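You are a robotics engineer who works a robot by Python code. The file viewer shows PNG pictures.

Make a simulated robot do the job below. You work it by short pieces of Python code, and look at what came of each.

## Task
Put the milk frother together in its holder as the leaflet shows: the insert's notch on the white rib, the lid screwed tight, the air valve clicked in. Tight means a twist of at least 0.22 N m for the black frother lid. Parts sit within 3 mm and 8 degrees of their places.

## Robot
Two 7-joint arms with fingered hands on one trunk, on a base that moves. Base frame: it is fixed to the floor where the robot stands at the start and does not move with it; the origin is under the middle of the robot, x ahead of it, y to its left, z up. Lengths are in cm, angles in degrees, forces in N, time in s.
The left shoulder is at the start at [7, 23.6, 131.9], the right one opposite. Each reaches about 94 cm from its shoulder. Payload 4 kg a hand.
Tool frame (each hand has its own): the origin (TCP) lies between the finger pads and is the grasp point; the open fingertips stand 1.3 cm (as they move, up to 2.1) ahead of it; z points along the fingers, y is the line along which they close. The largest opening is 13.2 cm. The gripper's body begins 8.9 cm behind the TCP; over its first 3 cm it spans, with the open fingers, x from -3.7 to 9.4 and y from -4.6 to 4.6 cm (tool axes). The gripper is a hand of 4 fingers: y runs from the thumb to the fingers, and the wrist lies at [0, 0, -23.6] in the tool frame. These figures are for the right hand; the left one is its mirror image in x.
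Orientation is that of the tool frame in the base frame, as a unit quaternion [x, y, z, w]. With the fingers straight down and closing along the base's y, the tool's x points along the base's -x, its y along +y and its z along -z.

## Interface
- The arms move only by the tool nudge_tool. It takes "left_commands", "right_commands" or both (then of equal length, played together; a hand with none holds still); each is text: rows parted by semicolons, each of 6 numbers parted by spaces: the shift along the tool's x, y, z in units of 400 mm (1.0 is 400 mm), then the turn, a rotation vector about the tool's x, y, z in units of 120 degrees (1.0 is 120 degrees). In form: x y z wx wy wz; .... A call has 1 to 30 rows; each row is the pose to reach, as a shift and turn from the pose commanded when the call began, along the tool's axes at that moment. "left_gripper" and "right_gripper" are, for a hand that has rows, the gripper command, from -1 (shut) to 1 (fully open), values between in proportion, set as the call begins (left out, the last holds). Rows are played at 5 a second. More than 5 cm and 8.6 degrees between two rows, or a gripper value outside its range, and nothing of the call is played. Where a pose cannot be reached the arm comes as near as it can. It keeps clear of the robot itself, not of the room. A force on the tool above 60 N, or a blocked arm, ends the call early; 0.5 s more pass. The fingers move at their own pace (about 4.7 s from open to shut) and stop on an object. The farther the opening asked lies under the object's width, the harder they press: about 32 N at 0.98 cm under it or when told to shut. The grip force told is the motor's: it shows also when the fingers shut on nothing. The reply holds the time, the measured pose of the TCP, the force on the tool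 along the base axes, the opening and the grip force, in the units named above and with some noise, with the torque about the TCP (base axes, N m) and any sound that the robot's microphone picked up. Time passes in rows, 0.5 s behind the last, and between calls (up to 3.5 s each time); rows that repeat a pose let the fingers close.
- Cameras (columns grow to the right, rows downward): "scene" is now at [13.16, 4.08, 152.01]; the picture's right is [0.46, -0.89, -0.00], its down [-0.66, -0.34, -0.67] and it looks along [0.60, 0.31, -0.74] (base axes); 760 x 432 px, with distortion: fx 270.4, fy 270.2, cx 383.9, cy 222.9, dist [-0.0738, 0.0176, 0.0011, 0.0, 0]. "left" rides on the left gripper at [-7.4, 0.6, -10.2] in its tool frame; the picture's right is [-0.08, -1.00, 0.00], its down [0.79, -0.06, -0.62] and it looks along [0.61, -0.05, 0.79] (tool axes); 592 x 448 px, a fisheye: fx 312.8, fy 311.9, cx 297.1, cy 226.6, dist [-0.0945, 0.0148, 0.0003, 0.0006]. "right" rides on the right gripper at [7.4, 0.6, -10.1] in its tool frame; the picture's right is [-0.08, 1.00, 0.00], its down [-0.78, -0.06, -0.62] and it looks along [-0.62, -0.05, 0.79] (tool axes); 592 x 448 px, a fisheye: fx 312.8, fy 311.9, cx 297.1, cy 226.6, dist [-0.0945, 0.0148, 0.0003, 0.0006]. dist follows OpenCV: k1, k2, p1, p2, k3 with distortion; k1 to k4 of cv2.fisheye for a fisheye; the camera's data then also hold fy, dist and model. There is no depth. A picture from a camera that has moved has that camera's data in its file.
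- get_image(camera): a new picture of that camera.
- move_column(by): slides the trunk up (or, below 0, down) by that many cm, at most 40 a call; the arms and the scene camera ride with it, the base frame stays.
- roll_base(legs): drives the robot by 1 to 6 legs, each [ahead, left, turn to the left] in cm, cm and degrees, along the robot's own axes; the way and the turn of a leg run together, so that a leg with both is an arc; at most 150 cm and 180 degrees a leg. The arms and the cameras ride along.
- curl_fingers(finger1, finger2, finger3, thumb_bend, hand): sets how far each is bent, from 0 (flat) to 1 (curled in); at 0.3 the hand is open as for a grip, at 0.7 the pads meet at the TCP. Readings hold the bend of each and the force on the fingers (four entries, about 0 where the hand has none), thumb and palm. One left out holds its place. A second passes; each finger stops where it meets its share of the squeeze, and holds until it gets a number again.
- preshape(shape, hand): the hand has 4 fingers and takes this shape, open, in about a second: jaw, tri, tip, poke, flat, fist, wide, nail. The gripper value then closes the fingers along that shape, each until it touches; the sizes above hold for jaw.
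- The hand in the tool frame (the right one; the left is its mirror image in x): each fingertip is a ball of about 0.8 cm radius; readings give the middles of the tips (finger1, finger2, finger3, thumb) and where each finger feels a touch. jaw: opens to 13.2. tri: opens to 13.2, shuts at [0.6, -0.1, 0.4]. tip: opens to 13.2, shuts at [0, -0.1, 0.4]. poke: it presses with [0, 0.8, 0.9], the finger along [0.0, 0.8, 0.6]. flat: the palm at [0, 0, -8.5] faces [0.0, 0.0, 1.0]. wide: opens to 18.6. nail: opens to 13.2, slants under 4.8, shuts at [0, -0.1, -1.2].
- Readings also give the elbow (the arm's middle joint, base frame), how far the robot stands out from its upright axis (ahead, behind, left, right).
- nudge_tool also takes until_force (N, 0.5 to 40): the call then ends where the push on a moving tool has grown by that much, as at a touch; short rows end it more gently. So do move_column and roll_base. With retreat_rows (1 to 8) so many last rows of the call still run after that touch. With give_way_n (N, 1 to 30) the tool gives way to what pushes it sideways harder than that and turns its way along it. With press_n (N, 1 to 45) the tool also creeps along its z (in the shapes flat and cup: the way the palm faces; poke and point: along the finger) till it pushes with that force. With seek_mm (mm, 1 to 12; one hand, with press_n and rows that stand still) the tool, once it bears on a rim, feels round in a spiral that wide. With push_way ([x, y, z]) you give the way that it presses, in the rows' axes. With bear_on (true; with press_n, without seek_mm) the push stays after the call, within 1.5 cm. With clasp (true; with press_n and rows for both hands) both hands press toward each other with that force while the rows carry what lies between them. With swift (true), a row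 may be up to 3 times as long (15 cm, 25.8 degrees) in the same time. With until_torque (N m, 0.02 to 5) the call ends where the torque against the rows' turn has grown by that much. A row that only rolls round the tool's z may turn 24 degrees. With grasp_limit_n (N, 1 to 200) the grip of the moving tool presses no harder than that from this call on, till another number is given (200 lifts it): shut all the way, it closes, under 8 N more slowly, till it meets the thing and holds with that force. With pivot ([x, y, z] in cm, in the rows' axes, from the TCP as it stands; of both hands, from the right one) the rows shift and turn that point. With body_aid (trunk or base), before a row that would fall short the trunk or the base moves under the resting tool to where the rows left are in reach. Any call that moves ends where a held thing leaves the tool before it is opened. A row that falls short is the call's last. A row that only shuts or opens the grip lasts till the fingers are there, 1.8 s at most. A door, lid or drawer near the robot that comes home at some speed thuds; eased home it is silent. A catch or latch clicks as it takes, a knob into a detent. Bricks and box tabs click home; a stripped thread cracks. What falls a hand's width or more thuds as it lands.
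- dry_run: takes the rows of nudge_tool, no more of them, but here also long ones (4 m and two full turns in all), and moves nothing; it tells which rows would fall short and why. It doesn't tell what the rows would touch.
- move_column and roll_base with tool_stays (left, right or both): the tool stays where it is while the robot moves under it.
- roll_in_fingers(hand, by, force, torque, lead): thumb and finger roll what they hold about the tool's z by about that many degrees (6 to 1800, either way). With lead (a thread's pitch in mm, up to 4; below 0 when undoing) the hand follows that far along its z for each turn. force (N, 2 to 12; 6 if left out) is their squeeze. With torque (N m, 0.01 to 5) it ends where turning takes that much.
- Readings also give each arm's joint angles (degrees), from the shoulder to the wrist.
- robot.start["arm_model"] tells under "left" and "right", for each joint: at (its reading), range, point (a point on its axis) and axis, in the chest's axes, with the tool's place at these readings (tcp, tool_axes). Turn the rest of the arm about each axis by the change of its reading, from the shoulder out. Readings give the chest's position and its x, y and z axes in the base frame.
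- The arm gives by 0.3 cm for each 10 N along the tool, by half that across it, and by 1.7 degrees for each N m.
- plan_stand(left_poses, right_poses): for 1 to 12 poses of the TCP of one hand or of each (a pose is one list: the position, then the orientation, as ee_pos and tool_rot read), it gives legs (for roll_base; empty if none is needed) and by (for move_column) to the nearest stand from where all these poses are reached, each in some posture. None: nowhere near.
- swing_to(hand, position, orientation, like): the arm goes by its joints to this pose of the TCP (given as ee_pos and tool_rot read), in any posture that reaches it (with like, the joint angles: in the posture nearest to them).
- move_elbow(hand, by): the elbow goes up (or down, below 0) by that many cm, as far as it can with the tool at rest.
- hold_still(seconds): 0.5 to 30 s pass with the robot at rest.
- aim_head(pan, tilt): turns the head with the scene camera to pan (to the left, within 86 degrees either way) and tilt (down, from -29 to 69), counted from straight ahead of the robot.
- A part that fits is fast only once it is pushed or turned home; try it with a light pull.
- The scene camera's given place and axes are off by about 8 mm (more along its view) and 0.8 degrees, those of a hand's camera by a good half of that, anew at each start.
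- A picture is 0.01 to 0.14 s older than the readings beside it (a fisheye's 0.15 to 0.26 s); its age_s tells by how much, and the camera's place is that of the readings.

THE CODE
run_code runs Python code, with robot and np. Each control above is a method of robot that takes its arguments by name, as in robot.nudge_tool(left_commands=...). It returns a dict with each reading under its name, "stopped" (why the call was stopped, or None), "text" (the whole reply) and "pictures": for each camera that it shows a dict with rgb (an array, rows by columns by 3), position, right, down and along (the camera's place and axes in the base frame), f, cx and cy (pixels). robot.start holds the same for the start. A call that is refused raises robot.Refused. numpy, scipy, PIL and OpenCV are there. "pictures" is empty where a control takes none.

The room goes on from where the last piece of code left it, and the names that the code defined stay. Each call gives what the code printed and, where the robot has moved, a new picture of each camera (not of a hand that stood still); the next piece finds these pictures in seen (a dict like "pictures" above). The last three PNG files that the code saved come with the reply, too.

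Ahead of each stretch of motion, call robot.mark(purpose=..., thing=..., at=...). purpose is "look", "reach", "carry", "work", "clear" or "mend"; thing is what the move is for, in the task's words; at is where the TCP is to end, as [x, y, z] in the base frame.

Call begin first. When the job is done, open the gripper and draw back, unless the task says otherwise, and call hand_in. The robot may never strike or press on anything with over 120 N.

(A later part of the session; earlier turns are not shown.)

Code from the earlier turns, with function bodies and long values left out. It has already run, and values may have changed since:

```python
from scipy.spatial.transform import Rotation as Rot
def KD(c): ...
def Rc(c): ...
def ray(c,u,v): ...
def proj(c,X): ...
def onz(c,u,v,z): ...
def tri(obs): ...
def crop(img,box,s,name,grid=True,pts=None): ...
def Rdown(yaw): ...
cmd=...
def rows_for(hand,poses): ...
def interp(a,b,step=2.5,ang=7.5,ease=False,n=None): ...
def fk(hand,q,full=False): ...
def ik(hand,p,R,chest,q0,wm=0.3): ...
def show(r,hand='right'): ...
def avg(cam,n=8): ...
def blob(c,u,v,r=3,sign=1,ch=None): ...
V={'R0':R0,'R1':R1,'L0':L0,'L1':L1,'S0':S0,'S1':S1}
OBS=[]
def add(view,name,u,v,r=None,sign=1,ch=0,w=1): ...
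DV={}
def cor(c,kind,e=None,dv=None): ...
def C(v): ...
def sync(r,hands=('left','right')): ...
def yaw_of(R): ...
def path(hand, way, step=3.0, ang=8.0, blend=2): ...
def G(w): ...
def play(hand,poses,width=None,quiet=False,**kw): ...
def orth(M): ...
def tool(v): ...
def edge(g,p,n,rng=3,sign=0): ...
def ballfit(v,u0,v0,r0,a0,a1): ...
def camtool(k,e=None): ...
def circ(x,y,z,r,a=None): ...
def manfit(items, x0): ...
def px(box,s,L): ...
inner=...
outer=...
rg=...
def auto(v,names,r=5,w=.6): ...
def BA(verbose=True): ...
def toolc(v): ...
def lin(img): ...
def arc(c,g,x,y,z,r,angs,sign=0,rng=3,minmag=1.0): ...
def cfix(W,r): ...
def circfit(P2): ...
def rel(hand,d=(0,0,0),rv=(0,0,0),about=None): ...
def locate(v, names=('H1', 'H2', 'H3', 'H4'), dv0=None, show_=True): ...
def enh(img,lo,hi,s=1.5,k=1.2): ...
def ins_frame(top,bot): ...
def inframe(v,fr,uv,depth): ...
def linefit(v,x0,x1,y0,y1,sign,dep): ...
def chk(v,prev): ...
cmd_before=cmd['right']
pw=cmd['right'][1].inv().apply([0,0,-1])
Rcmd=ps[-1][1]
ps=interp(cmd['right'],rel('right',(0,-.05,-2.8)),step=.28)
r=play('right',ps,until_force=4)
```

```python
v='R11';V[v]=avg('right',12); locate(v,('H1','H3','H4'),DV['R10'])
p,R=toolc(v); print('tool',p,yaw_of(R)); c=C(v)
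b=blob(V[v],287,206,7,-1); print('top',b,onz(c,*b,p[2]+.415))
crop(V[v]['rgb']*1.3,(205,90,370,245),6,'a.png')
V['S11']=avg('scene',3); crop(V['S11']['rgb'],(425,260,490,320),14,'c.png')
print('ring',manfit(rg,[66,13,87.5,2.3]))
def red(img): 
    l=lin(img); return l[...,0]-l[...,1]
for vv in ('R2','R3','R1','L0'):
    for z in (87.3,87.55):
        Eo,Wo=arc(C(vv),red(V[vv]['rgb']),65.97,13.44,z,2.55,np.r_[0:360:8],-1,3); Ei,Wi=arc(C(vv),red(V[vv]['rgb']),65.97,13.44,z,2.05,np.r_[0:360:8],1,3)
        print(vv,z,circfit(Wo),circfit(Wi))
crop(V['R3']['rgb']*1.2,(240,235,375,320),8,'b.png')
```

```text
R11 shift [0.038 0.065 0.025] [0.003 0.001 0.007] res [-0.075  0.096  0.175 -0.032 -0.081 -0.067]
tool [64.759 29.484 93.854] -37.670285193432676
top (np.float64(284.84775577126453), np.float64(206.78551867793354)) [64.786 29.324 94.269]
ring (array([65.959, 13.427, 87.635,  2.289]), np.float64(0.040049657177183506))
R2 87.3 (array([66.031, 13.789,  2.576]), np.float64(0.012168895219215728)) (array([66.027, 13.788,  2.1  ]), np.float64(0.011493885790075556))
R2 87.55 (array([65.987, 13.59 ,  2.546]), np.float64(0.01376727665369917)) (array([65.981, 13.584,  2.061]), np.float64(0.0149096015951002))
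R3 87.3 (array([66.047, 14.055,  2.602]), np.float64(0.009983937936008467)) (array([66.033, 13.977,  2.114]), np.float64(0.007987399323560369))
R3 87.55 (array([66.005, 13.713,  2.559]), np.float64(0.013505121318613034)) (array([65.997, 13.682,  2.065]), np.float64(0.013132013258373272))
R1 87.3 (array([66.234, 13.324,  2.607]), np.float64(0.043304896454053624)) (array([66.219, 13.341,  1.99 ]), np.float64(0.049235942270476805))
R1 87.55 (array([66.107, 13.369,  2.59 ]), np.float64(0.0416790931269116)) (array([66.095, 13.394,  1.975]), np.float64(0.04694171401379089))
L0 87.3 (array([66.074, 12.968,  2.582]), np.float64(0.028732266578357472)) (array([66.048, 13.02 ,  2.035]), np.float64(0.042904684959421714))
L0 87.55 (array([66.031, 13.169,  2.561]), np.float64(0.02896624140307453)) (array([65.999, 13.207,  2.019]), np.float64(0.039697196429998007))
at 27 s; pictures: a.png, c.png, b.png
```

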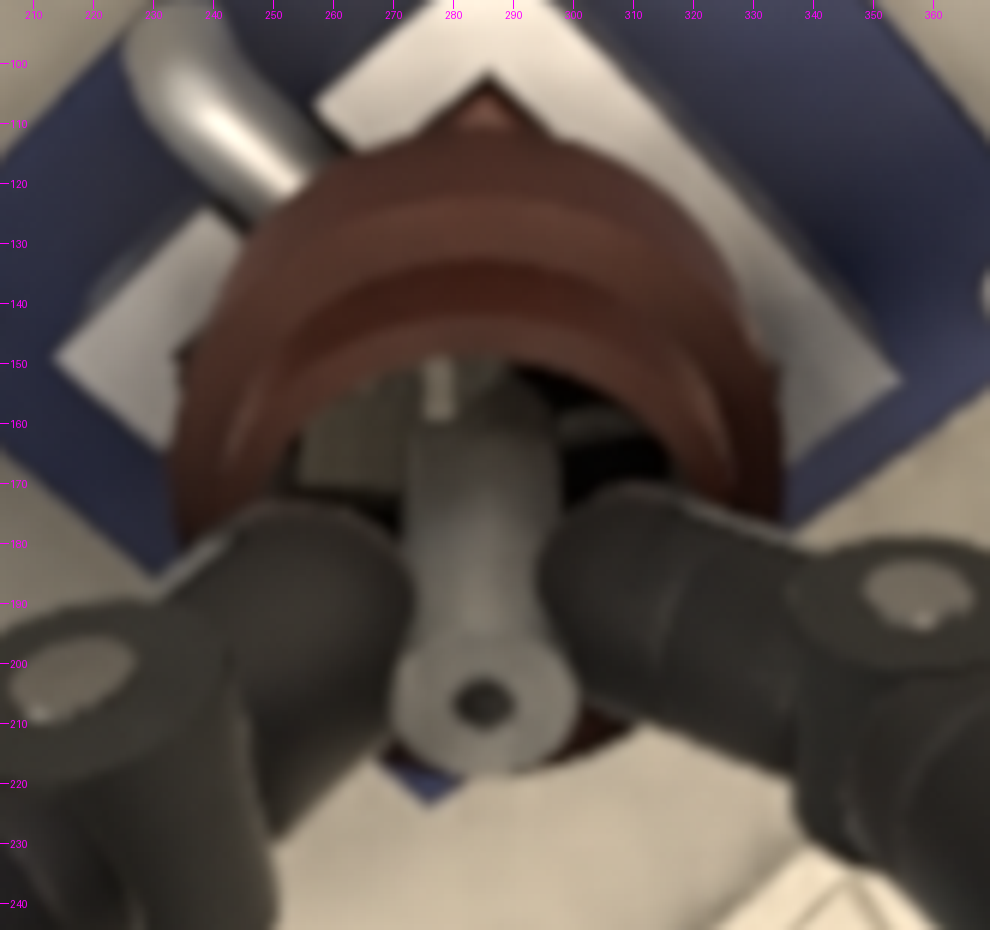

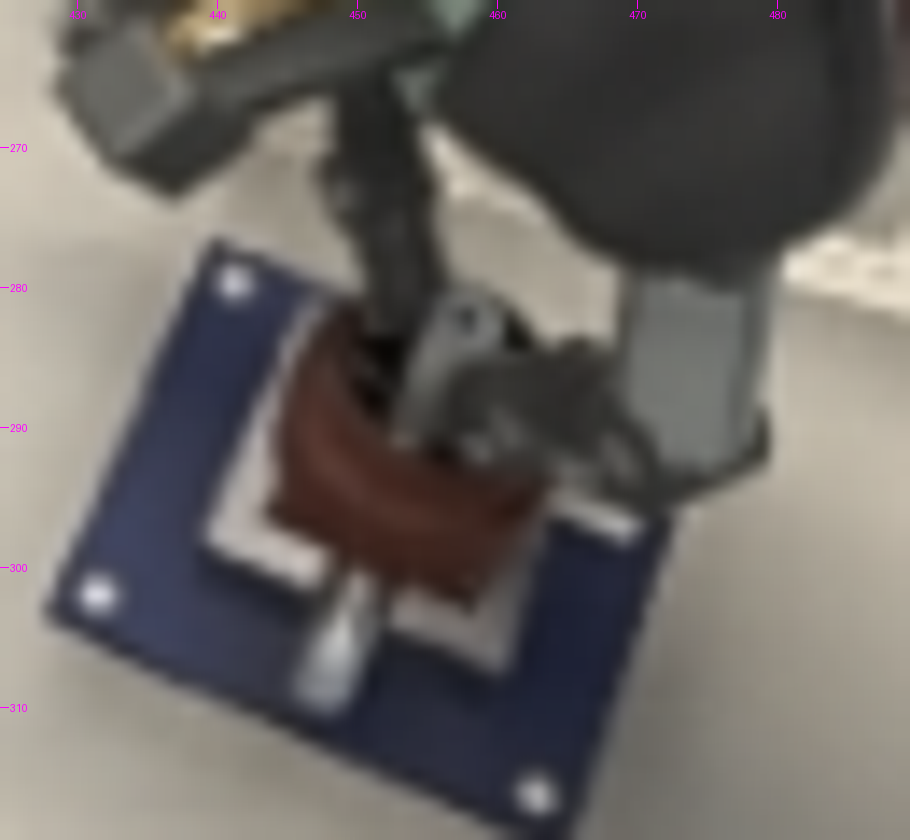

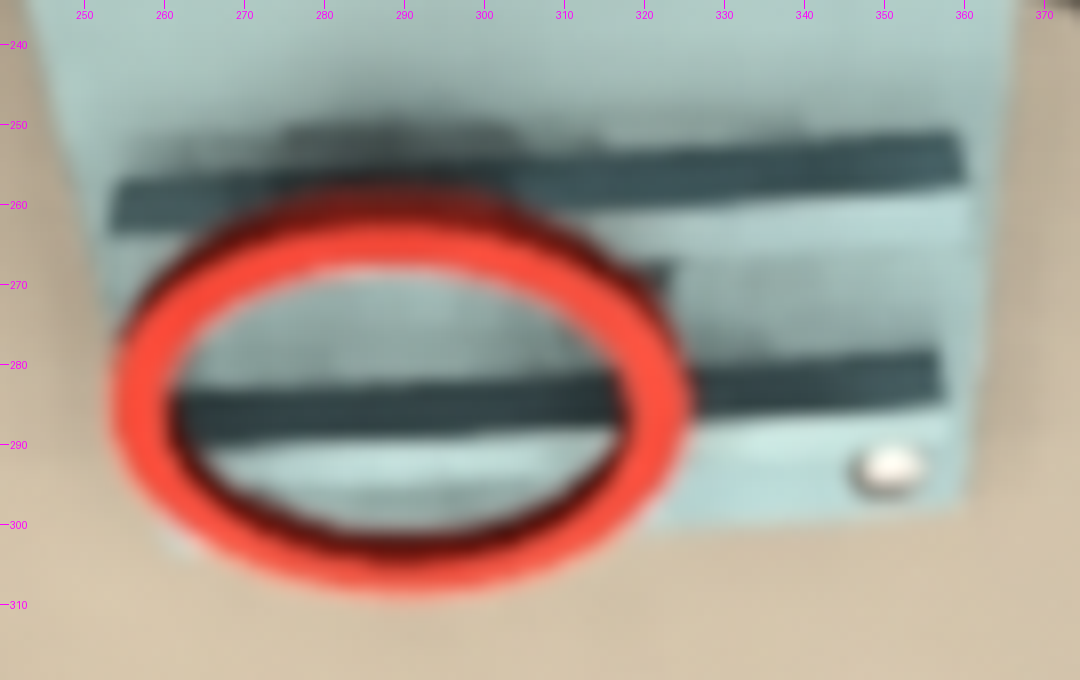

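```python
cmd['right']=(tool('R11')[0],Rcmd)
def Rt(yaw,tilt=0): return Rdown(yaw)*Rot.from_rotvec([-tilt,0,0],degrees=True)
print(Rt(0,1.7).apply([0,1,0]))
robot.mark(purpose='clear',thing='insert',at=[64.8,29.4,97.5])
r=play('right',[cmd['right']],width=2.2,quiet=True); print(r['t'],r['right_width'],r['stopped'])
robot.mark(purpose='reach',thing='red ring',at=[65.96,13.45,88.0])
ps=path('right',[rel('right',(0,0,3.6)),((65.6,20,96),Rt(-15,1.7)),((65.96,13.47,91.0),Rt(0,1.7))],step=2.2)
r=play('right',ps,width=6.8)
```

```text
[0.   1.   0.03]
28.3 2.59 None
t 31.2 stopped None
  ee_pos [66.11, 13.2, 90.79]
  tool_rot [-0.002, 1.0, 0.014, -0.001]
  ft_force [0.3, 0.3, 0.1]
  ft_torque [-0.01, -0.02, 0.01]
  width 6.71
  grasp_force 0.0
  finger forces [0.1, 0.0, 0.0, 0.0, 0.1, 0.1]
  fingertips [[2.35, 10.19, -1.22], [-0.04, 4.21, 0.52], [-2.29, 10.22, -1.2], [0.0, -4.24, 0.31]]
  joint angles [101.1, 24.0, -124.9, 96.5, -57.2, 7.2, 71.3]
  chest [13.51, 26.98, 131.94] [13.07, 26.63, -0.0]
  yaw 0.23 z axis [ -0.118   1.604 -57.277]
  * right joints allow a turn about the tool's z of [110.0, -250.0]
at 31 s; pictures: scene, right
```

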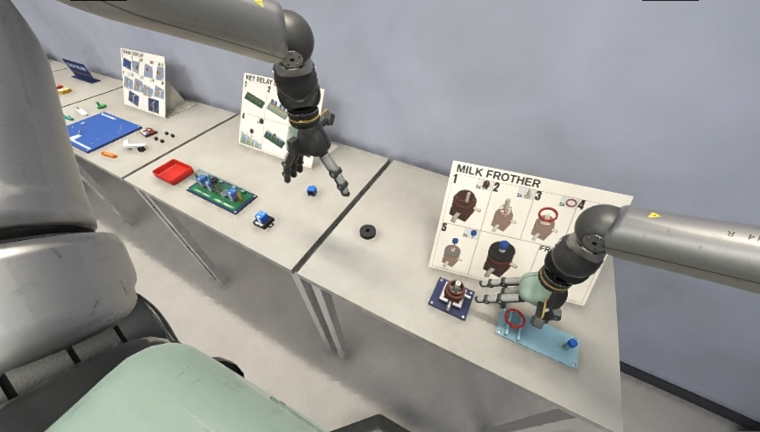

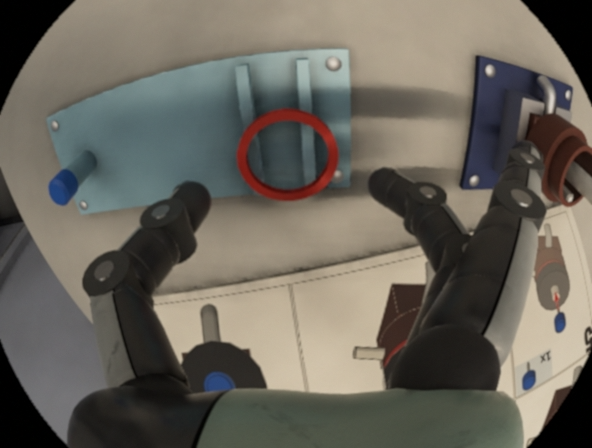

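```python
v='R12';V[v]=avg('right',12); locate(v,('T1','T3','H1','H3'),np.zeros(6))
p,R=toolc(v); print('tool',p,yaw_of(R),tool(v)[0]); c=C(v)
def ringfit(v,x,y,z,angs=np.r_[0:360:8]):
    Eo,Wo=arc(C(v),red(V[v]['rgb']),x,y,z,2.52,angs,-1,4); Ei,Wi=arc(C(v),red(V[v]['rgb']),x,y,z,2.03,angs,1,4)
    print(v,z,circfit(Wo),circfit(Wi)); return list(Eo)+list(Ei)
E=ringfit(v,65.96,13.42,87.74)
tips=np.array(r['right_fingertips']); print(p+R.apply(tips[[1,3]]))
crop(V[v]['rgb']*1.2,(100,20,592,300),2.6,'a.png',pts=E+list(proj(camtool('R'),tips[[1,3]])))
V['S12']=avg('scene',3); crop(V['S12']['rgb'],(425,265,480,325),16,'b.png')
V['L12']=avg('left',8); crop(V['L12']['rgb'],(500,110,592,195),10,'c.png')
```

```text
moved R12 T3 334.8060309835096 64.52626346628199 332.89110127032353 62.42783721757119
moved R12 H1 491.9103778188635 72.46521148606607 488.8870479540463 69.71810674738263
R12 shift [0.091 0.131 0.138] [-0.047 -0.224 -0.043] res [-0.114  0.04  -0.083 -0.132  1.254  0.258 -2.202 -0.106]
tool [66.171 13.429 90.991] 0.24388792563589307 [66.076 13.349 90.847]
R12 87.74 (array([65.952, 13.446,  2.516]), np.float64(0.036966295951004154)) (array([65.955, 13.44 ,  2.042]), np.float64(0.008822680703282659))
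[[66.191 17.65  90.569]
 [66.188  9.197 90.582]]
at 31 s; pictures: a.png, b.png, c.png
```

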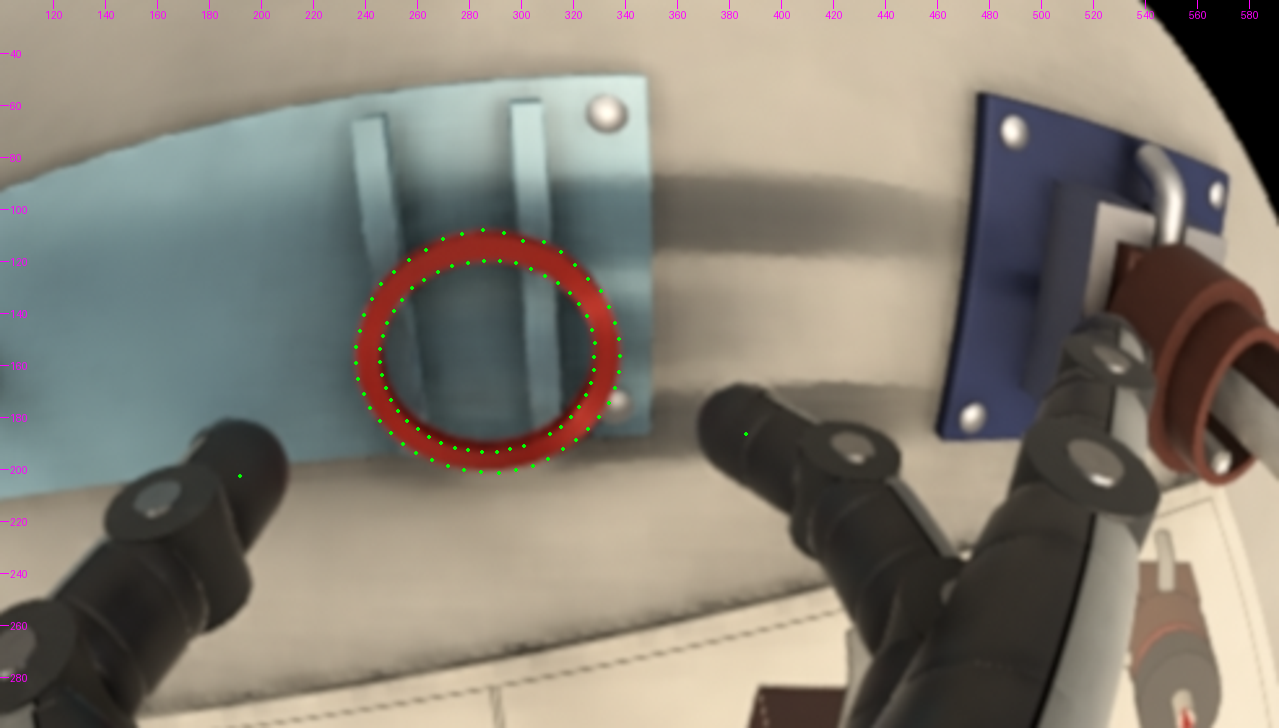

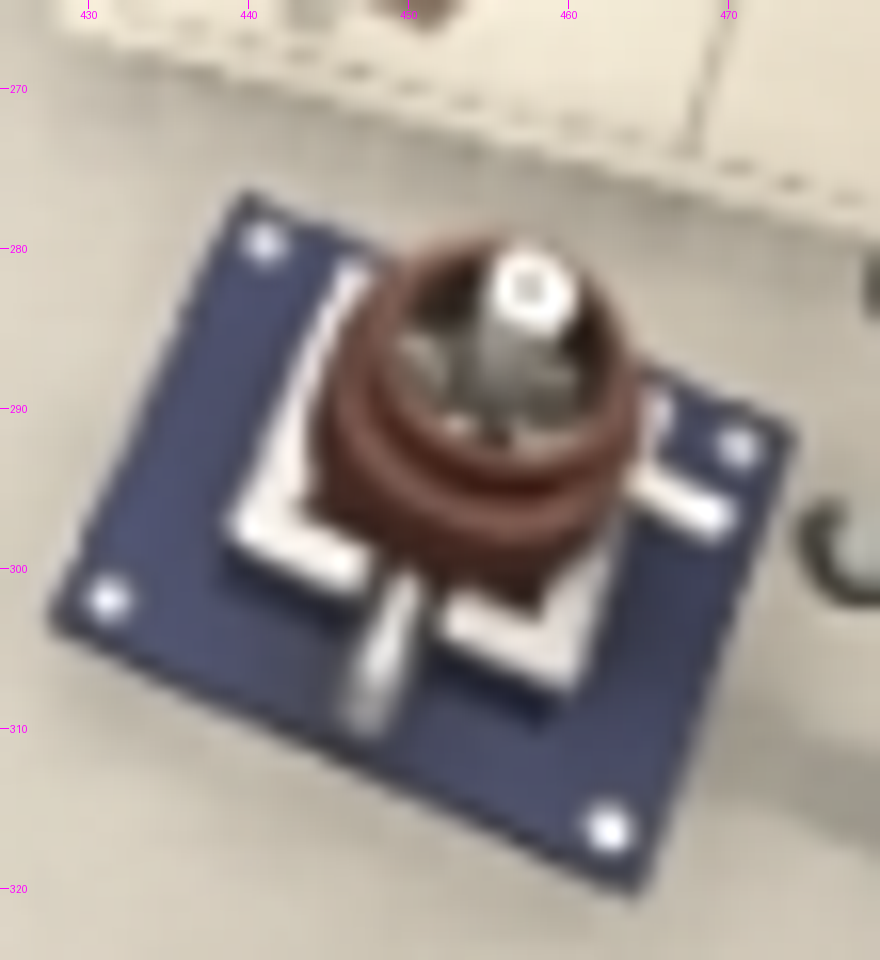

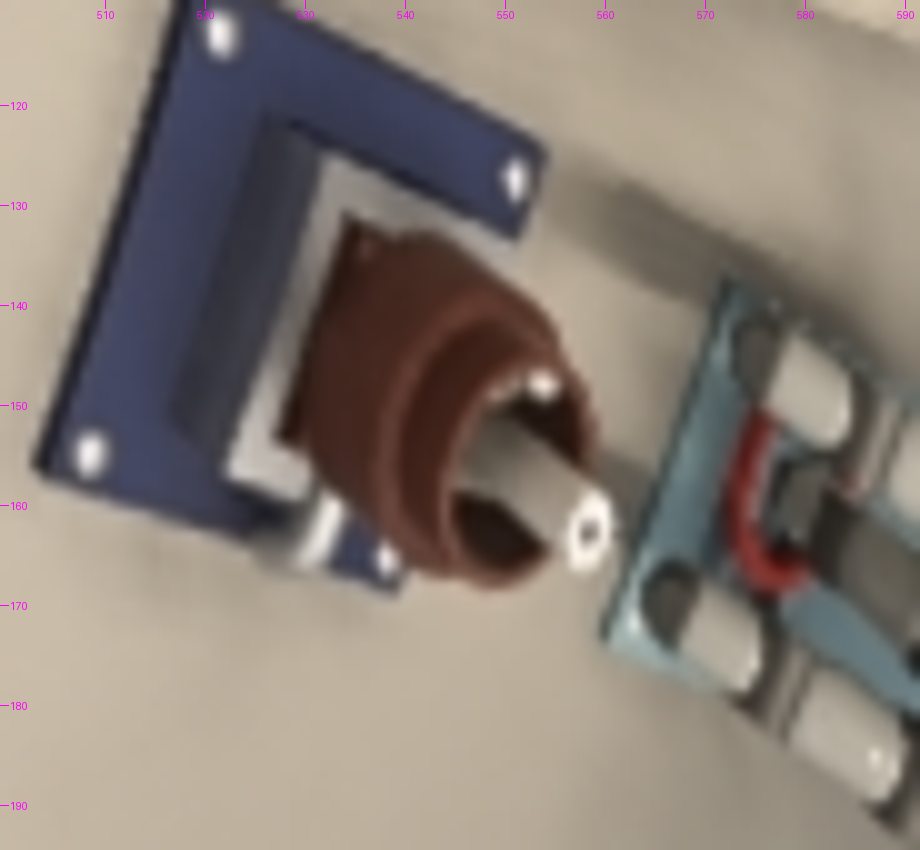

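```python
OBS[:]=[o for o in OBS if o[0] not in('R7','R8','R9','R10')]
for n,u,v_ in (('T3',333,63.2),('H1',489.6,70.4),('H2',473.8,179.5),('H3',567.6,94.2),('rib',569.6,197.3)): add('R12',n,u,v_,w=.6)
auto('R12',['T2'])
for n,u,v_ in (('H4',521.5,112.8),('H2',551,127.3),('H3',508.5,154.8)): add('L12',n,u,v_,2.5)
add('L12','stem',558.4,162.6); add('L12','rib',553.6,147.9)
for n,u,v_ in (('H4',441,279.6),('H3',431.1,301.9),('H1',462.5,316.2),('T1',573.6,364.6)): add('S12',n,u,v_,1.8)
add('S12','stem',457.7,282.5)
BA()
p,R=toolc('R12'); print('tool',p)
for z in (87.6,87.75,87.9):
    for vv in ('R3','R12','L0'): ringfit(vv,65.96,13.42,z)
print('nozzle',tri([(C('R1'),341.5,156),(C('S12'),470,297),(C('L0'),441.5,12)]))
c=C('R3'); g=lin(V['R3']['rgb'])
for y in range(252,272): print(y,V['R3']['rgb'][y,288].round(0),end=' | ')
print(); print([ (z,proj(c,[65.96,13.43-2.51,z])[0]) for z in (87.2,87.4,87.6,87.8)])
```

```text
L0 {'T1': 0.2, 'T2': 0.3, 'T3': 0.1, 'T4': 0.1, 'H1': 0.0, 'H3': 0.1, 'I': 0.0, 'V': 0.4} [-0.   -0.04  0.07] [0.   0.07 0.04]
L1 {'H4': 0.2, 'H2': 0.3, 'H3': 0.1, 'T4': 0.2, 'T3': 0.2, 'rib': 0.1, 'lid': 0.0} [ 0.01  0.02 -0.05] [-0.03 -0.06 -0.08]
L12 {'H4': 0.1, 'H2': 0.0, 'H3': 0.1, 'stem': 0.0, 'rib': 0.1} [-0.02 -0.01  0.03] [-0.04  0.01  0.04]
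L5 {'H4': 0.0, 'H2': 0.1, 'H3': 0.0, 'T4': 0.1} [ 0.03 -0.   -0.01] [ 0.03  0.   -0.01]
R0 {'T1': 0.1, 'T2': 0.2, 'I': 0.3, 'V': 0.2, 'lid': 0.2} [ 0.04 -0.01  0.01] [-0.07 -0.08  0.09]
R1 {'T1': 0.2, 'T3': 0.2, 'H1': 0.1, 'H2': 0.0, 'H3': 0.1, 'H4': 0.1, 'I': 0.1, 'V': 0.2, 'rib': 0.5, 'T4': 0.2} [0.03 0.04 0.02] [-0.09  0.02  0.02]
R11 {'H1': 0.1, 'H3': 0.2, 'H4': 0.2} [ 0.04  0.05 -0.03] [0.01 0.02 0.01]
R12 {'T1': 0.2, 'T3': 0.5, 'H1': 0.3, 'H2': 0.3, 'H3': 0.4, 'rib': 0.7, 'T2': 0.0} [0.07 0.01 0.13] [-0.02 -0.    0.09]
R2 {'T2': 0.6, 'T1': 0.4, 'H2': 0.3, 'H1': 0.3, 'H4': 0.2, 'H3': 0.4, 'rib': 0.1, 'T3': 0.3, 'V': 0.3, 'I2': 0.1} [-0.05  0.04 -0.15] [0.06 0.06 0.06]
R3 {'I2': 0.1, 'T1': 0.4, 'T2': 0.3, 'T3': 0.1, 'H1': 0.1, 'H2': 0.3} [-0.   -0.05 -0.14] [ 0.03  0.05 -0.2 ]
R5 {'H1': 0.3, 'H4': 0.1, 'H3': 0.1} [-0.07 -0.01  0.06] [ 0.01 -0.05 -0.  ]
R6 {'H1': 0.1, 'H3': 0.2, 'H4': 0.1} [-0.08 -0.03  0.06] [ 0.01 -0.04 -0.02]
S0 {'H1': 0.2, 'H3': 0.1, 'H2': 0.1, 'T3': 0.4, 'I': 0.1, 'V': 0.1, 'lid': 0.1} [ 0.   -0.03  0.02] [-0.02  0.05 -0.05]
S1 {'H4': 0.0, 'H3': 0.1, 'H1': 0.1, 'T3': 0.2, 'T1': 0.2, 'H2': 0.1, 'T4': 0.1, 'I': 0.2, 'V': 0.0, 'rib': 0.3} [ 0.02  0.01 -0.02] [ 0.01 -0.02 -0.02]
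S12 {'H4': 0.1, 'H3': 0.0, 'H1': 0.2, 'T1': 0.1, 'stem': 0.0} [-0.    0.01  0.01] [ 0.01 -0.    0.03]
S5 {'H4': 0.0, 'H3': 0.1, 'H1': 0.2, 'T3': 0.1, 'T1': 0.0} [ 0.01  0.   -0.01] [ 0.01 -0.01  0.02]
tip R [-0.149 -0.903]
tip R [1.019 0.702]
tip R [0.645 0.736]
tip R [-1.905 -0.416]
R [ 0.394  0.568 -0.036 -0.79  -0.118  0.439]
L [ 0.423  0.169 -0.862 -0.324  0.215 -0.112]
S [ 0.673 -0.204  0.874  0.232  0.513 -0.29 ]
H1 [60.976 25.137 86.688]
H2 [68.391 25.063 86.691]
H3 [61.05  33.54  86.691]
H4 [68.473 33.475 86.688]
I [64.598  6.754 91.502]
I2 [65.094  3.752 91.515]
T1 [61.202 -1.408 86.396]
T2 [67.632 -1.458 86.399]
T3 [61.403 16.023 86.396]
T4 [67.813 15.95  86.396]
V [64.496  0.632 90.149]
lid [74.168 59.774 87.44 ]
rib [66.262 29.312 92.127]
stem [64.86  29.273 94.09 ]
tool [66.146 13.358 90.975]
R3 87.6 (array([65.983, 13.567,  2.54 ]), np.float64(0.01294431105830883)) (array([65.975, 13.538,  2.05 ]), np.float64(0.014741091555646933))
R12 87.6 (array([65.98 , 13.386,  2.539]), np.float64(0.03558139048966907)) (array([65.985, 13.38 ,  2.06 ]), np.float64(0.008185368481738927))
L0 87.6 (array([66.006, 13.244,  2.555]), np.float64(0.028769896461949683)) (array([65.975, 13.277,  2.011]), np.float64(0.0408527897055765))
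R3 87.75 (array([65.963, 13.388,  2.512]), np.float64(0.013139705989969806)) (array([65.955, 13.358,  2.027]), np.float64(0.014176385668820795))
R12 87.75 (array([65.908, 13.393,  2.512]), np.float64(0.03373953821119041)) (array([65.913, 13.386,  2.038]), np.float64(0.007462377119732426))
L0 87.75 (array([65.975, 13.361,  2.544]), np.float64(0.02828923259685756)) (array([65.945, 13.395,  2.   ]), np.float64(0.040732716195602384))
R3 87.9 (array([65.942, 13.208,  2.485]), np.float64(0.011712086725659135)) (array([65.933, 13.179,  2.005]), np.float64(0.013926783860835875))
R12 87.9 (array([65.839, 13.4  ,  2.483]), np.float64(0.030310968103268974)) (array([65.841, 13.392,  2.016]), np.float64(0.00837718167401698))
L0 87.9 (array([65.951, 13.478,  2.532]), np.float64(0.026422726623765214)) (array([65.915, 13.519,  1.998]), np.float64(0.040946128891790695))
nozzle (array([64.699, 25.181, 90.342]), [0.05, 0.06, 0.01])
252 [55. 65. 64.] | 253 [53. 62. 61.] | 254 [49. 58. 58.] | 255 [43. 50. 50.] | 256 [38. 38. 38.] | 257 [46. 33. 32.] | 258 [64. 32. 30.] | 259 [79. 30. 26.] | 260 [88. 27. 22.] | 261 [98. 24. 18.] | 262 [124.  32.  24.] | 263 [160.  46.  36.] | 264 [189.  56.  43.] | 265 [202.  60.  46.] | 266 [199.  63.  51.] | 267 [190.  82.  72.] | 268 [181. 118. 111.] | 269 [163. 145. 140.] | 270 [142. 152. 147.] | 271 [132. 151. 148.] | 
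[(87.2, array([285.491, 257.758])), (87.4, array([285.406, 259.93 ])), (87.6, array([285.321, 262.133])), (87.8, array([285.236, 264.365]))]
at 31 s; pictures: none, as the robot has not moved
```

```python
robot.mark(purpose='reach',thing='red ring',at=[65.93,13.35,87.9])
ps=path('right',[rel('right',(-.2,-.02,-1.5)),rel('right',(-.23,-.03,-3.05))],step=1.0)
r=play('right',ps,width=6.2)
v='R13';V[v]=avg('right',8); locate(v,('T1','T3','T2'),DV['R12'])
p,R=toolc(v); tips=np.array(r['right_fingertips']); print('tool',p,p+R.apply(tips[[1,3]]))
E=ringfit(v,65.93,13.39,87.72)
crop(V[v]['rgb']*1.2,(160,100,420,280),4.5,'a.png',pts=E+list(proj(camtool('R'),tips[[1,3]])))
```

```text
t 32.7 stopped None
  ee_pos [65.82, 13.36, 87.91]
  tool_rot [-0.001, 1.0, 0.013, -0.001]
  ft_force [0.0, -0.7, 2.1]
  ft_torque [-0.09, 0.03, -0.01]
  width 6.26
  grasp_force 0.1
  finger forces [0.0, 0.0, 0.0, 0.1, 1.8, 0.0]
  fingertips [[2.35, 10.19, -1.22], [0.02, 3.85, 0.51], [-2.29, 10.22, -1.2], [0.05, -4.16, 0.38]]
  joint angles [97.6, 23.1, -125.6, 94.6, -55.5, 5.0, 70.7]
  chest [13.48, 26.99, 131.96] [13.08, 26.62, -0.0]
  yaw 0.11 z axis [ -0.116   1.489 -57.281]
  * right_touch [None, None, None, [-0.05, -4.59, 1.37]]
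  * right joints allow a turn about the tool's z of [110.0, -250.0]
moved R13 T3 338.47770725685234 77.25166401965996 343.1667423649178 79.22666405638216
R13 shift [-0.001 -0.145  0.067] [ 0.029 -0.08   0.002] res [-0.093  0.186  0.02   0.03  -0.037 -0.234]
tool [65.82  13.373 88.08 ] [[65.792 17.235 87.668]
 [65.773  9.224 87.594]]
R13 87.72 (array([65.946, 13.411,  2.514]), np.float64(0.05866796621256838)) (array([65.939, 13.405,  2.041]), np.float64(0.008579136404056864))
at 33 s; pictures: scene, right, a.png
```

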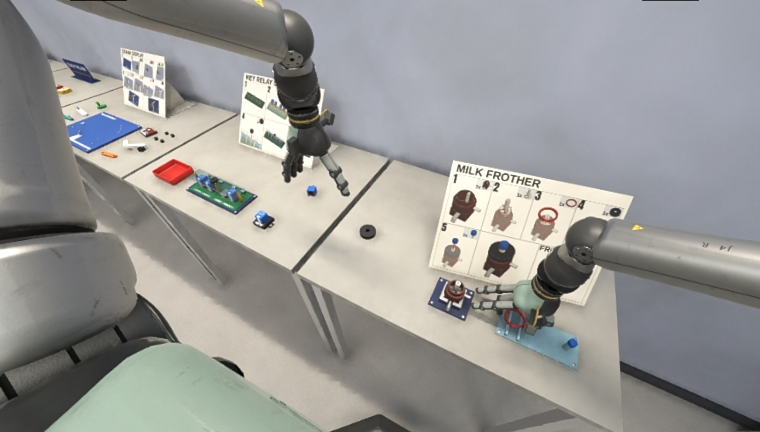

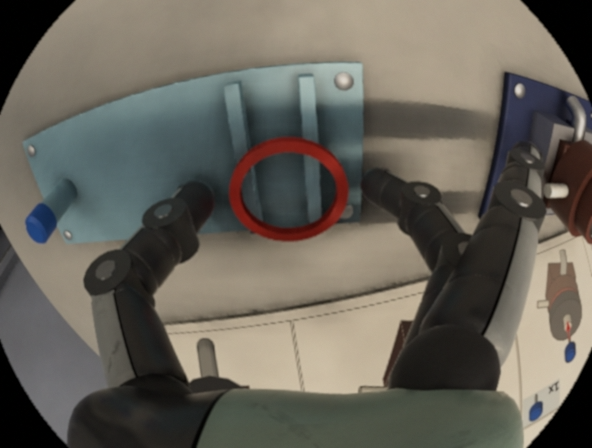

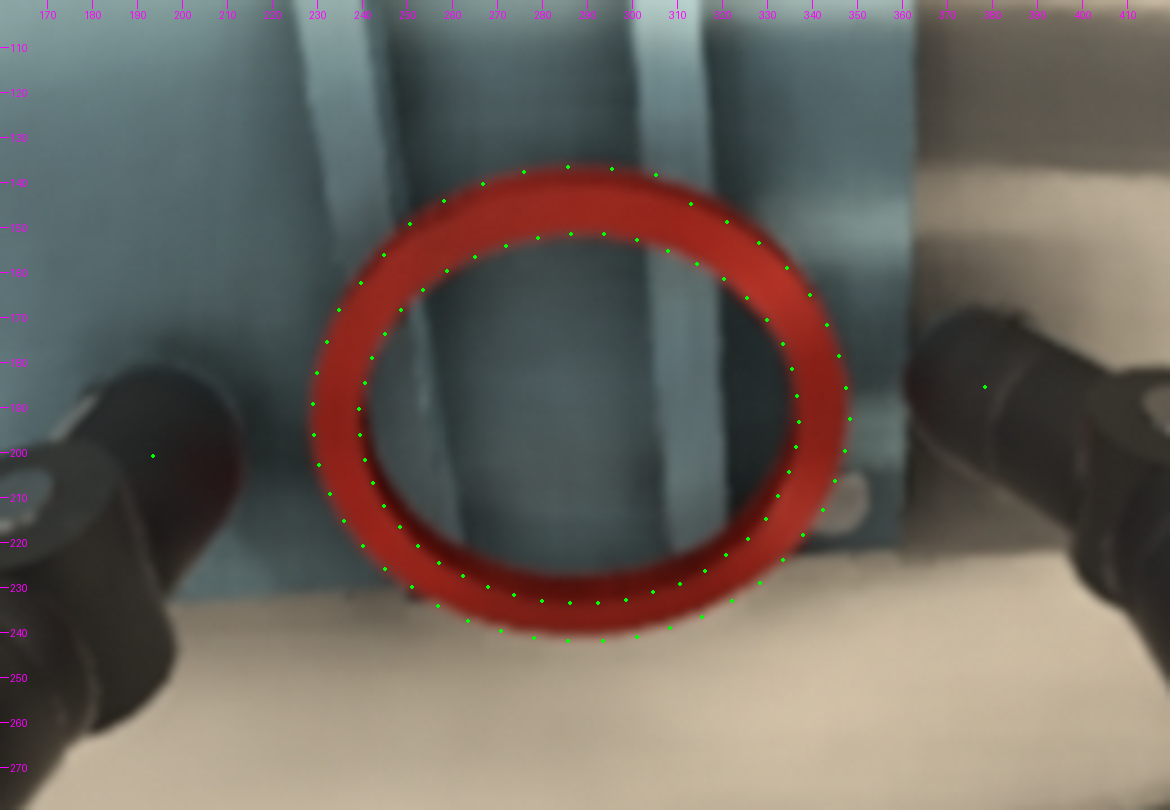

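```python
tgt=rel('right',(.1,0.02,.14))
r=play('right',[tgt]*5,width=0,grasp_limit_n=8)
```

```text
t 34.2 stopped None
  ee_pos [65.83, 13.4, 87.94]
  tool_rot [-0.001, 1.0, 0.014, -0.001]
  ft_force [-0.1, 1.0, 0.4]
  ft_torque [-0.01, -0.02, 0.01]
  width 4.51
  grasp_force 7.5
  finger forces [0.0, 6.7, 0.1, 0.0, 7.0, 0.0]
  fingertips [[2.29, 9.46, -0.62], [-0.04, 2.95, 0.45], [-2.33, 9.66, -0.8], [0.02, -3.16, 0.33]]
  joint angles [97.6, 23.2, -125.5, 94.6, -55.6, 5.0, 70.6]
  chest [13.5, 26.99, 131.95] [13.08, 26.63, -0.0]
  yaw 0.11 z axis [ -0.116   1.604 -57.277]
  * left_mean force [-0.1, 0.16, -0.17]
  * right_mean force [-0.1, 0.11, 0.56]
  * right_touch [None, [-0.13, 2.3, 0.55], None, [-0.15, -2.62, 0.4]]
  * right joints allow a turn about the tool's z of [110.0, -250.0]
at 34 s; pictures: scene, right
```

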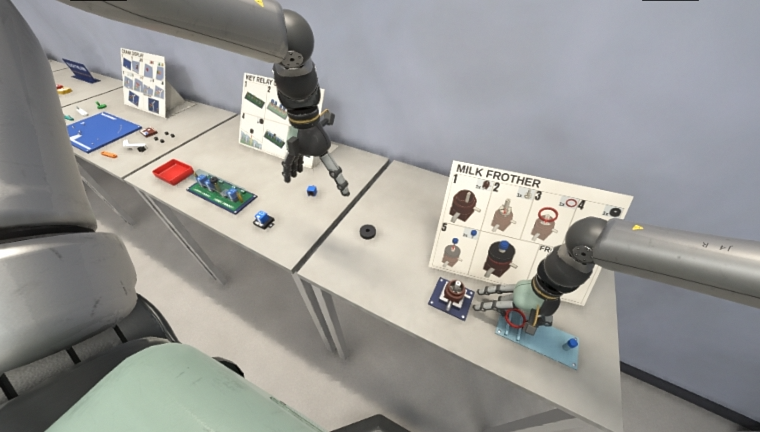

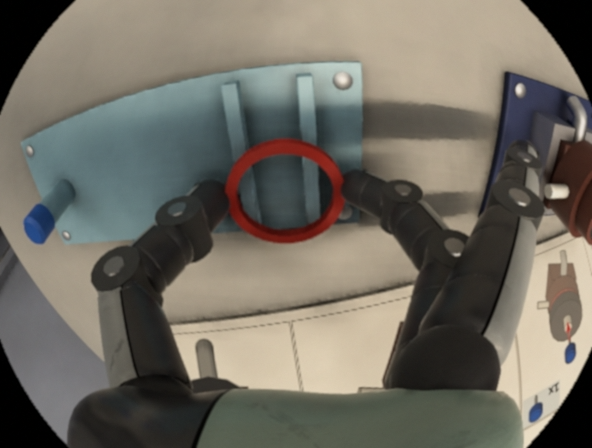

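```python
v='R14';V[v]=avg('right',8); locate(v,('T1','T3','T2'),DV['R13'])
p,R=toolc(v); tips=np.array(r['right_fingertips']); print('tool',p,p+R.apply(tips[[1,3]]))
E=ringfit(v,65.93,13.39,87.72)
crop(V[v]['rgb']*1.2,(160,100,420,280),4.5,'a.png',pts=E+list(proj(camtool('R'),tips[[1,3]])))
```

```text
R14 shift [ 0.029 -0.127 -0.035] [ 0.019 -0.055  0.051] res [-0.012  0.102 -0.007  0.057 -0.051 -0.187]
tool [65.868 13.433 88.005] [[65.901 16.394 87.636]
 [65.85  10.283 87.589]]
R14 87.72 (array([66.031, 13.313,  2.527]), np.float64(0.07691864330530006)) (array([66.026, 13.318,  2.047]), np.float64(0.01332601632591972))
at 34 s; pictures: a.png
```

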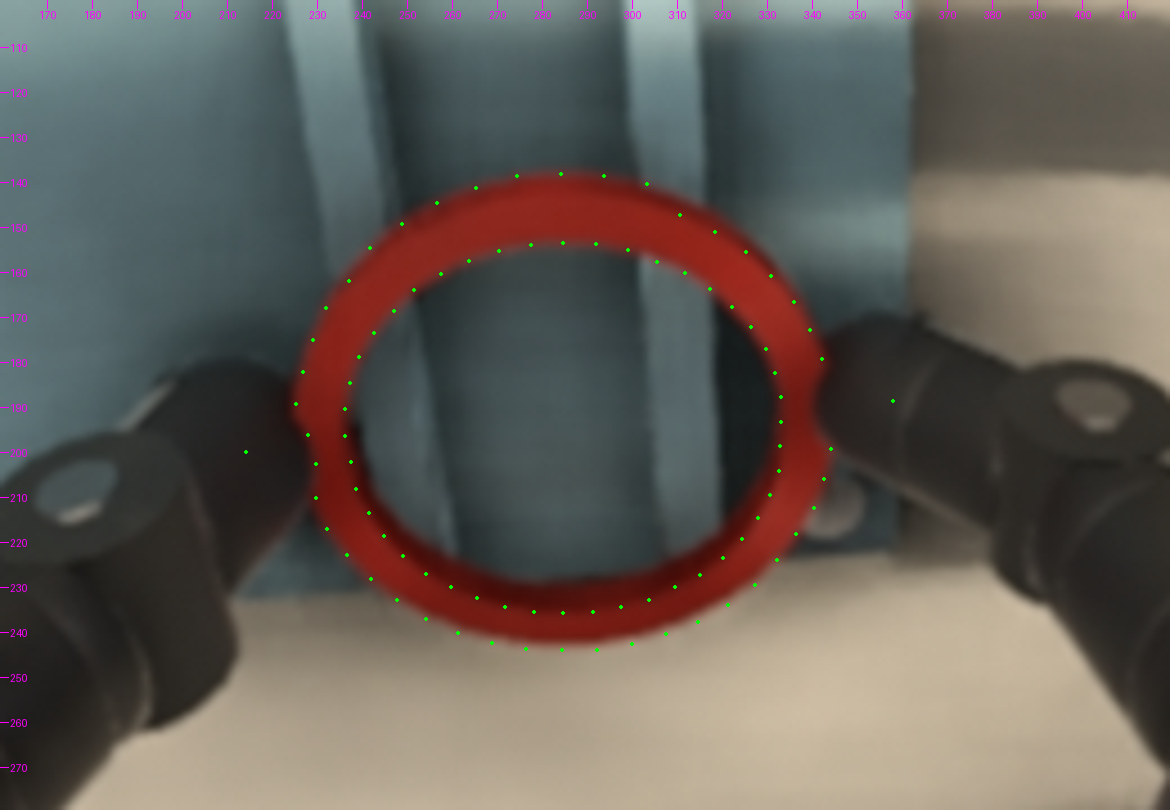

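```python
RING_T=R.inv().apply(np.array([66.026,13.318,87.72])-p); print(RING_T)
zr=(manfit(inner,[64.7,29.3,92.3,1.8])[0]+manfit(outer,[64.7,29.3,92.3,1.8])[0])/2; print(zr)
for vv,an in (('R5',np.r_[55:190:5]),('R11',np.r_[80:200:5]),('R12',np.r_[200:350:5])):
    E2,W2=arc(C(vv),lin(V[vv]['rgb'])[...,0]-lin(V[vv]['rgb'])[...,1],64.75,29.28,92.28,1.7,an,1,3,.3); print(vv,circfit(W2),cfix(W2,1.7))
cmd['right']=(p,cmd['right'][1])
Rg=Rot.from_euler('z',-38,degrees=True)*cmd['right'][1]
o=Rg.apply(RING_T); xy=np.array([64.75,29.29])-o[:2]+[.05,-.03]; print(xy)
robot.mark(purpose='carry',thing='red ring',at=[float(xy[0]),float(xy[1]),91.9])
ps=path('right',[rel('right',(0,0,2.5)),((65.5,19,96.6),Rot.from_euler('z',-17,degrees=True)*cmd['right'][1]),((*xy,96.8),Rg),((*xy,93.55),Rg)],step=1.8)
print(len(ps)); r=play('right',ps)
```

```text
[-0.16  -0.123  0.281]
[64.771 29.307 92.302  1.818]
R5 (array([64.751, 29.275,  1.699]), np.float64(0.005793020939351106)) (array([64.751, 29.274]), np.float64(0.005793713422476943))
R11 (array([64.818, 29.253,  1.725]), np.float64(0.011942910039933221)) (array([64.798, 29.273]), np.float64(0.013030254605566633))
R12 (array([64.761, 29.359,  1.741]), np.float64(0.011149377392679936)) (array([64.759, 29.31 ]), np.float64(0.015791769160017233))
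[64.745 29.448]
16
t 37.9 stopped None
  ee_pos [64.77, 29.51, 93.56]
  tool_rot [0.322, 0.947, 0.015, 0.003]
  ft_force [-0.2, 0.3, -1.2]
  ft_torque [0.01, -0.01, 0.0]
  width 4.46
  grasp_force 7.9
  finger forces [0.0, 7.0, 0.0, 0.0, 7.1, 0.0]
  fingertips [[2.34, 8.9, -0.12], [-0.04, 2.95, 0.45], [-2.35, 7.79, 0.41], [0.02, -3.16, 0.33]]
  joint angles [97.3, 4.2, -113.2, 86.4, -66.2, 7.7, 120.3]
  chest [13.49, 27.07, 131.89] [13.07, 26.62, -0.0]
  yaw -37.56 z axis [  0.878   1.516 -57.273]
  * right_touch [None, [-0.12, 2.38, 0.49], None, [-0.02, -2.52, 0.46]]
  * right joints allow a turn about the tool's z of [60.0, -310.0]
at 38 s; pictures: scene, right
```

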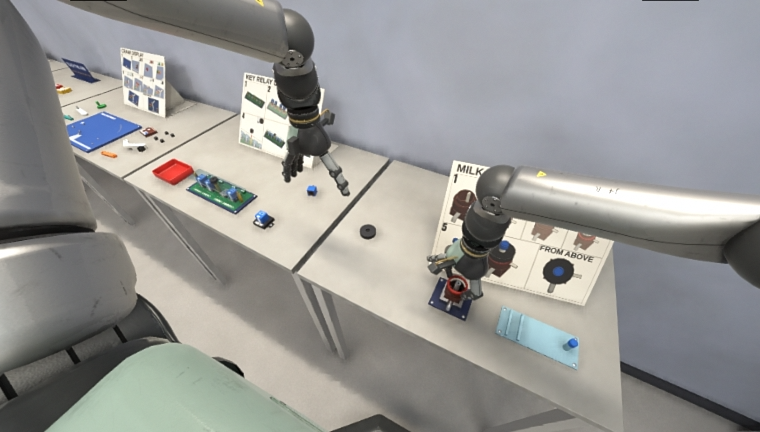

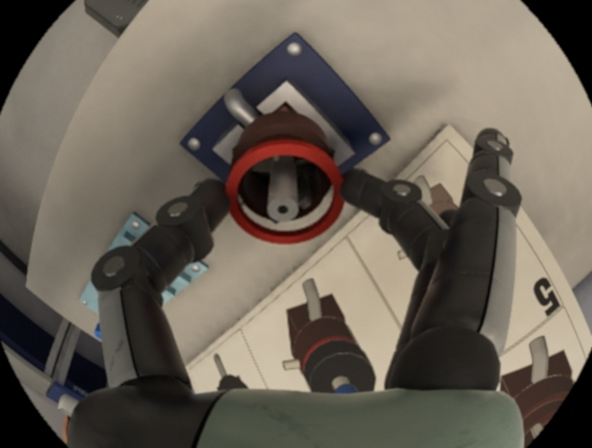

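```python
v='R15';V[v]=avg('right',14); locate(v,('H1','H3','H4'),DV['R11'])
p,R=toolc(v); print('tool',p,p+R.apply(RING_T)); c=C(v); q=p+R.apply(RING_T)
E=ringfit(v,*q,angs=np.r_[0:30:8,70:210:8,250:300:8])
crop(V[v]['rgb']*1.3,(205,100,370,255),6.5,'a.png',pts=E+list(proj(c,circ(64.75,29.29,92.28,1.7))))
V['S15']=avg('scene',3); crop(V['S15']['rgb'],(425,265,480,315),16,'b.png')
V['L15']=avg('left',8); crop(V['L15']['rgb'],(500,110,592,195),10,'c.png')
```

```text
R15 shift [-0.005 -0.031  0.024] [-0.012 -0.051 -0.049] res [-0.118  0.194  0.226 -0.012 -0.139 -0.164]
tool [64.816 29.518 93.573] [64.871 29.33  93.289]
R15 93.28874828292815 (array([64.908, 29.294,  2.558]), np.float64(0.048755914916157404)) (array([64.895, 29.297,  2.054]), np.float64(0.005382327006025907))
at 38 s; pictures: a.png, b.png, c.png
```

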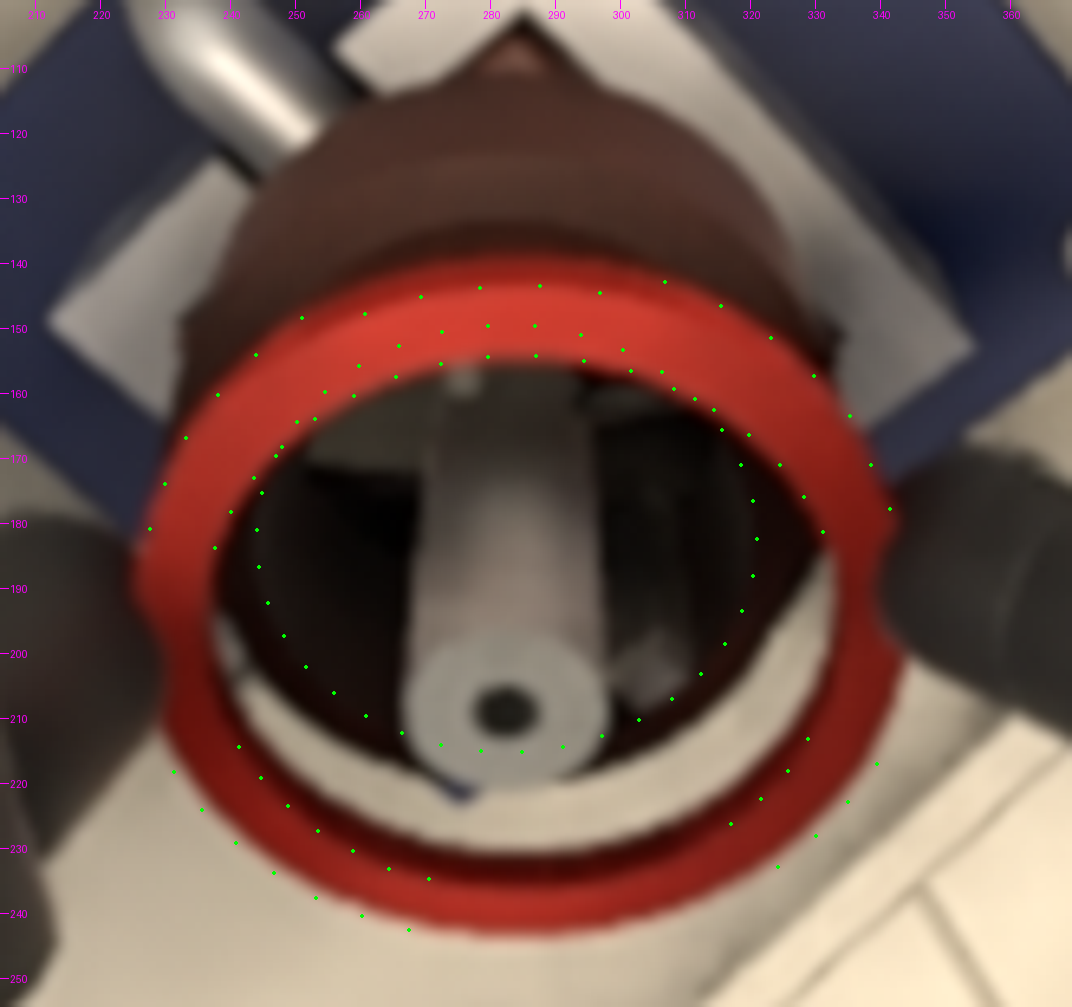

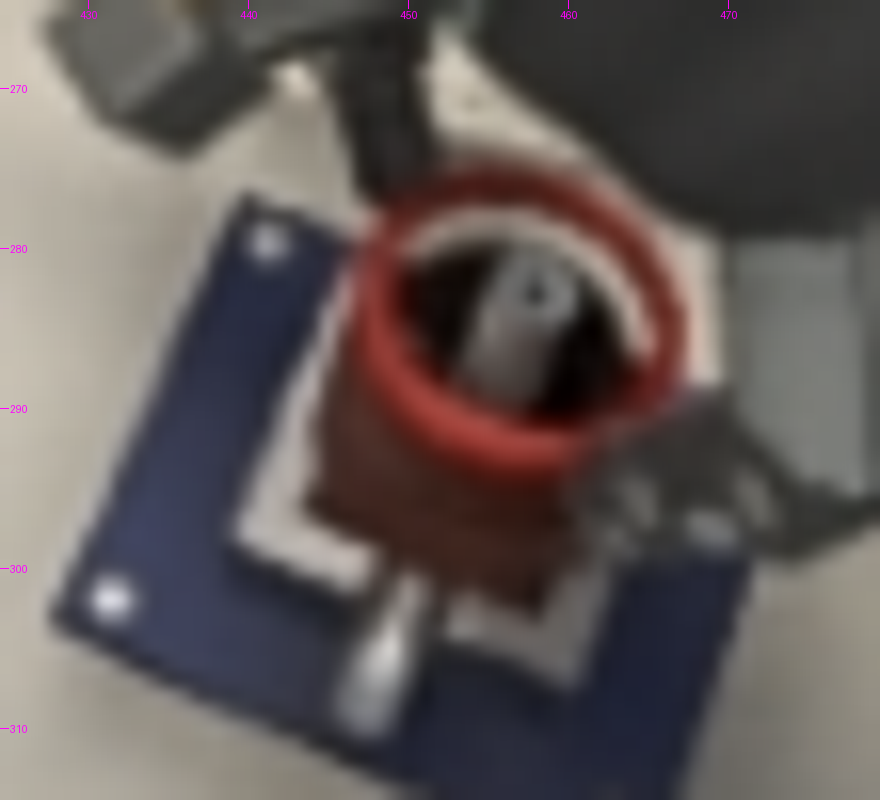

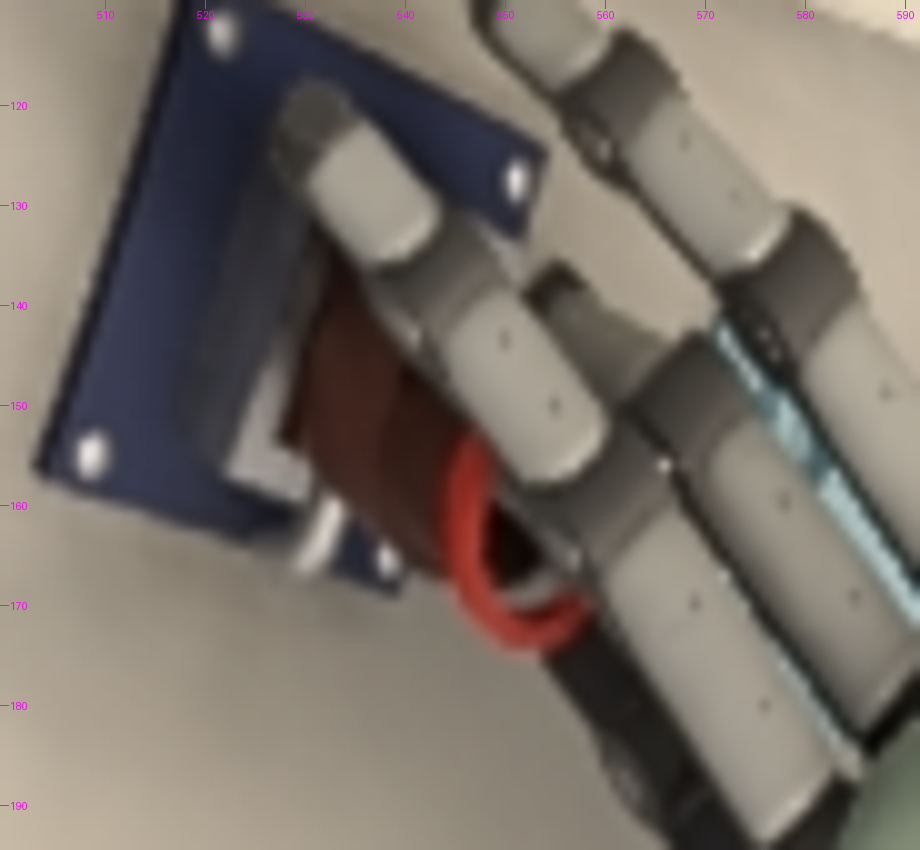

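```python
E2,W2=arc(c,lin(V['R15']['rgb'])[...,1],64.76,29.28,92.28,2.0,np.r_[-100:-60:4,-30:30:4],1,3); print('neck',circfit(W2),cfix(W2,2.0))
print('stem',onz(c,*blob(V['R15'],282.3,208.8,7,-1),94.15))
cmd_before=cmd['right']
ps=[rel('right',(-.1,-.01,-.15)),rel('right',(-.14,-.01,-.35))]
ps+=interp(ps[-1],rel('right',(-.14,-.01,-2.05)),step=.2)
r=play('right',ps,until_force=3)
```

```text
neck (array([64.753, 29.243,  2.02 ]), np.float64(0.00563975355183731)) (array([64.774, 29.227]), np.float64(0.007062654870749744))
stem [64.775 29.293 94.15 ]
t 40.8 stopped stopped in row 11 (right hand): the force on the tool changed by as much as was asked; the commanded pose now lies on the row's line, as far along as the tool got
  ee_pos [64.67, 29.48, 91.71]
  tool_rot [0.322, 0.947, 0.015, 0.003]
  ft_force [1.1, 0.3, 0.5]
  ft_torque [0.01, -0.04, 0.01]
  width 4.44
  grasp_force 8.2
  finger forces [0.1, 7.5, 0.1, 0.0, 7.0, 0.1]
  fingertips [[2.34, 8.9, -0.12], [-0.04, 2.95, 0.45], [-2.35, 7.79, 0.41], [0.02, -3.16, 0.33]]
  joint angles [95.3, 3.9, -113.9, 85.7, -65.2, 6.1, 120.0]
  chest [13.51, 27.07, 131.89] [13.08, 26.62, -0.0]
  yaw -37.56 z axis [  0.878   1.516 -57.273]
  * right_touch [None, [-0.13, 2.38, 0.5], None, [-0.2, -2.66, 0.45]]
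  * right joints allow a turn about the tool's z of [60.0, -310.0]
  * stopped in row 11 (right hand) the force on the tool changed by as much as was asked; the commanded pose now lies on the row's line, as far along as the tool got
at 41 s; pictures: scene, right
```

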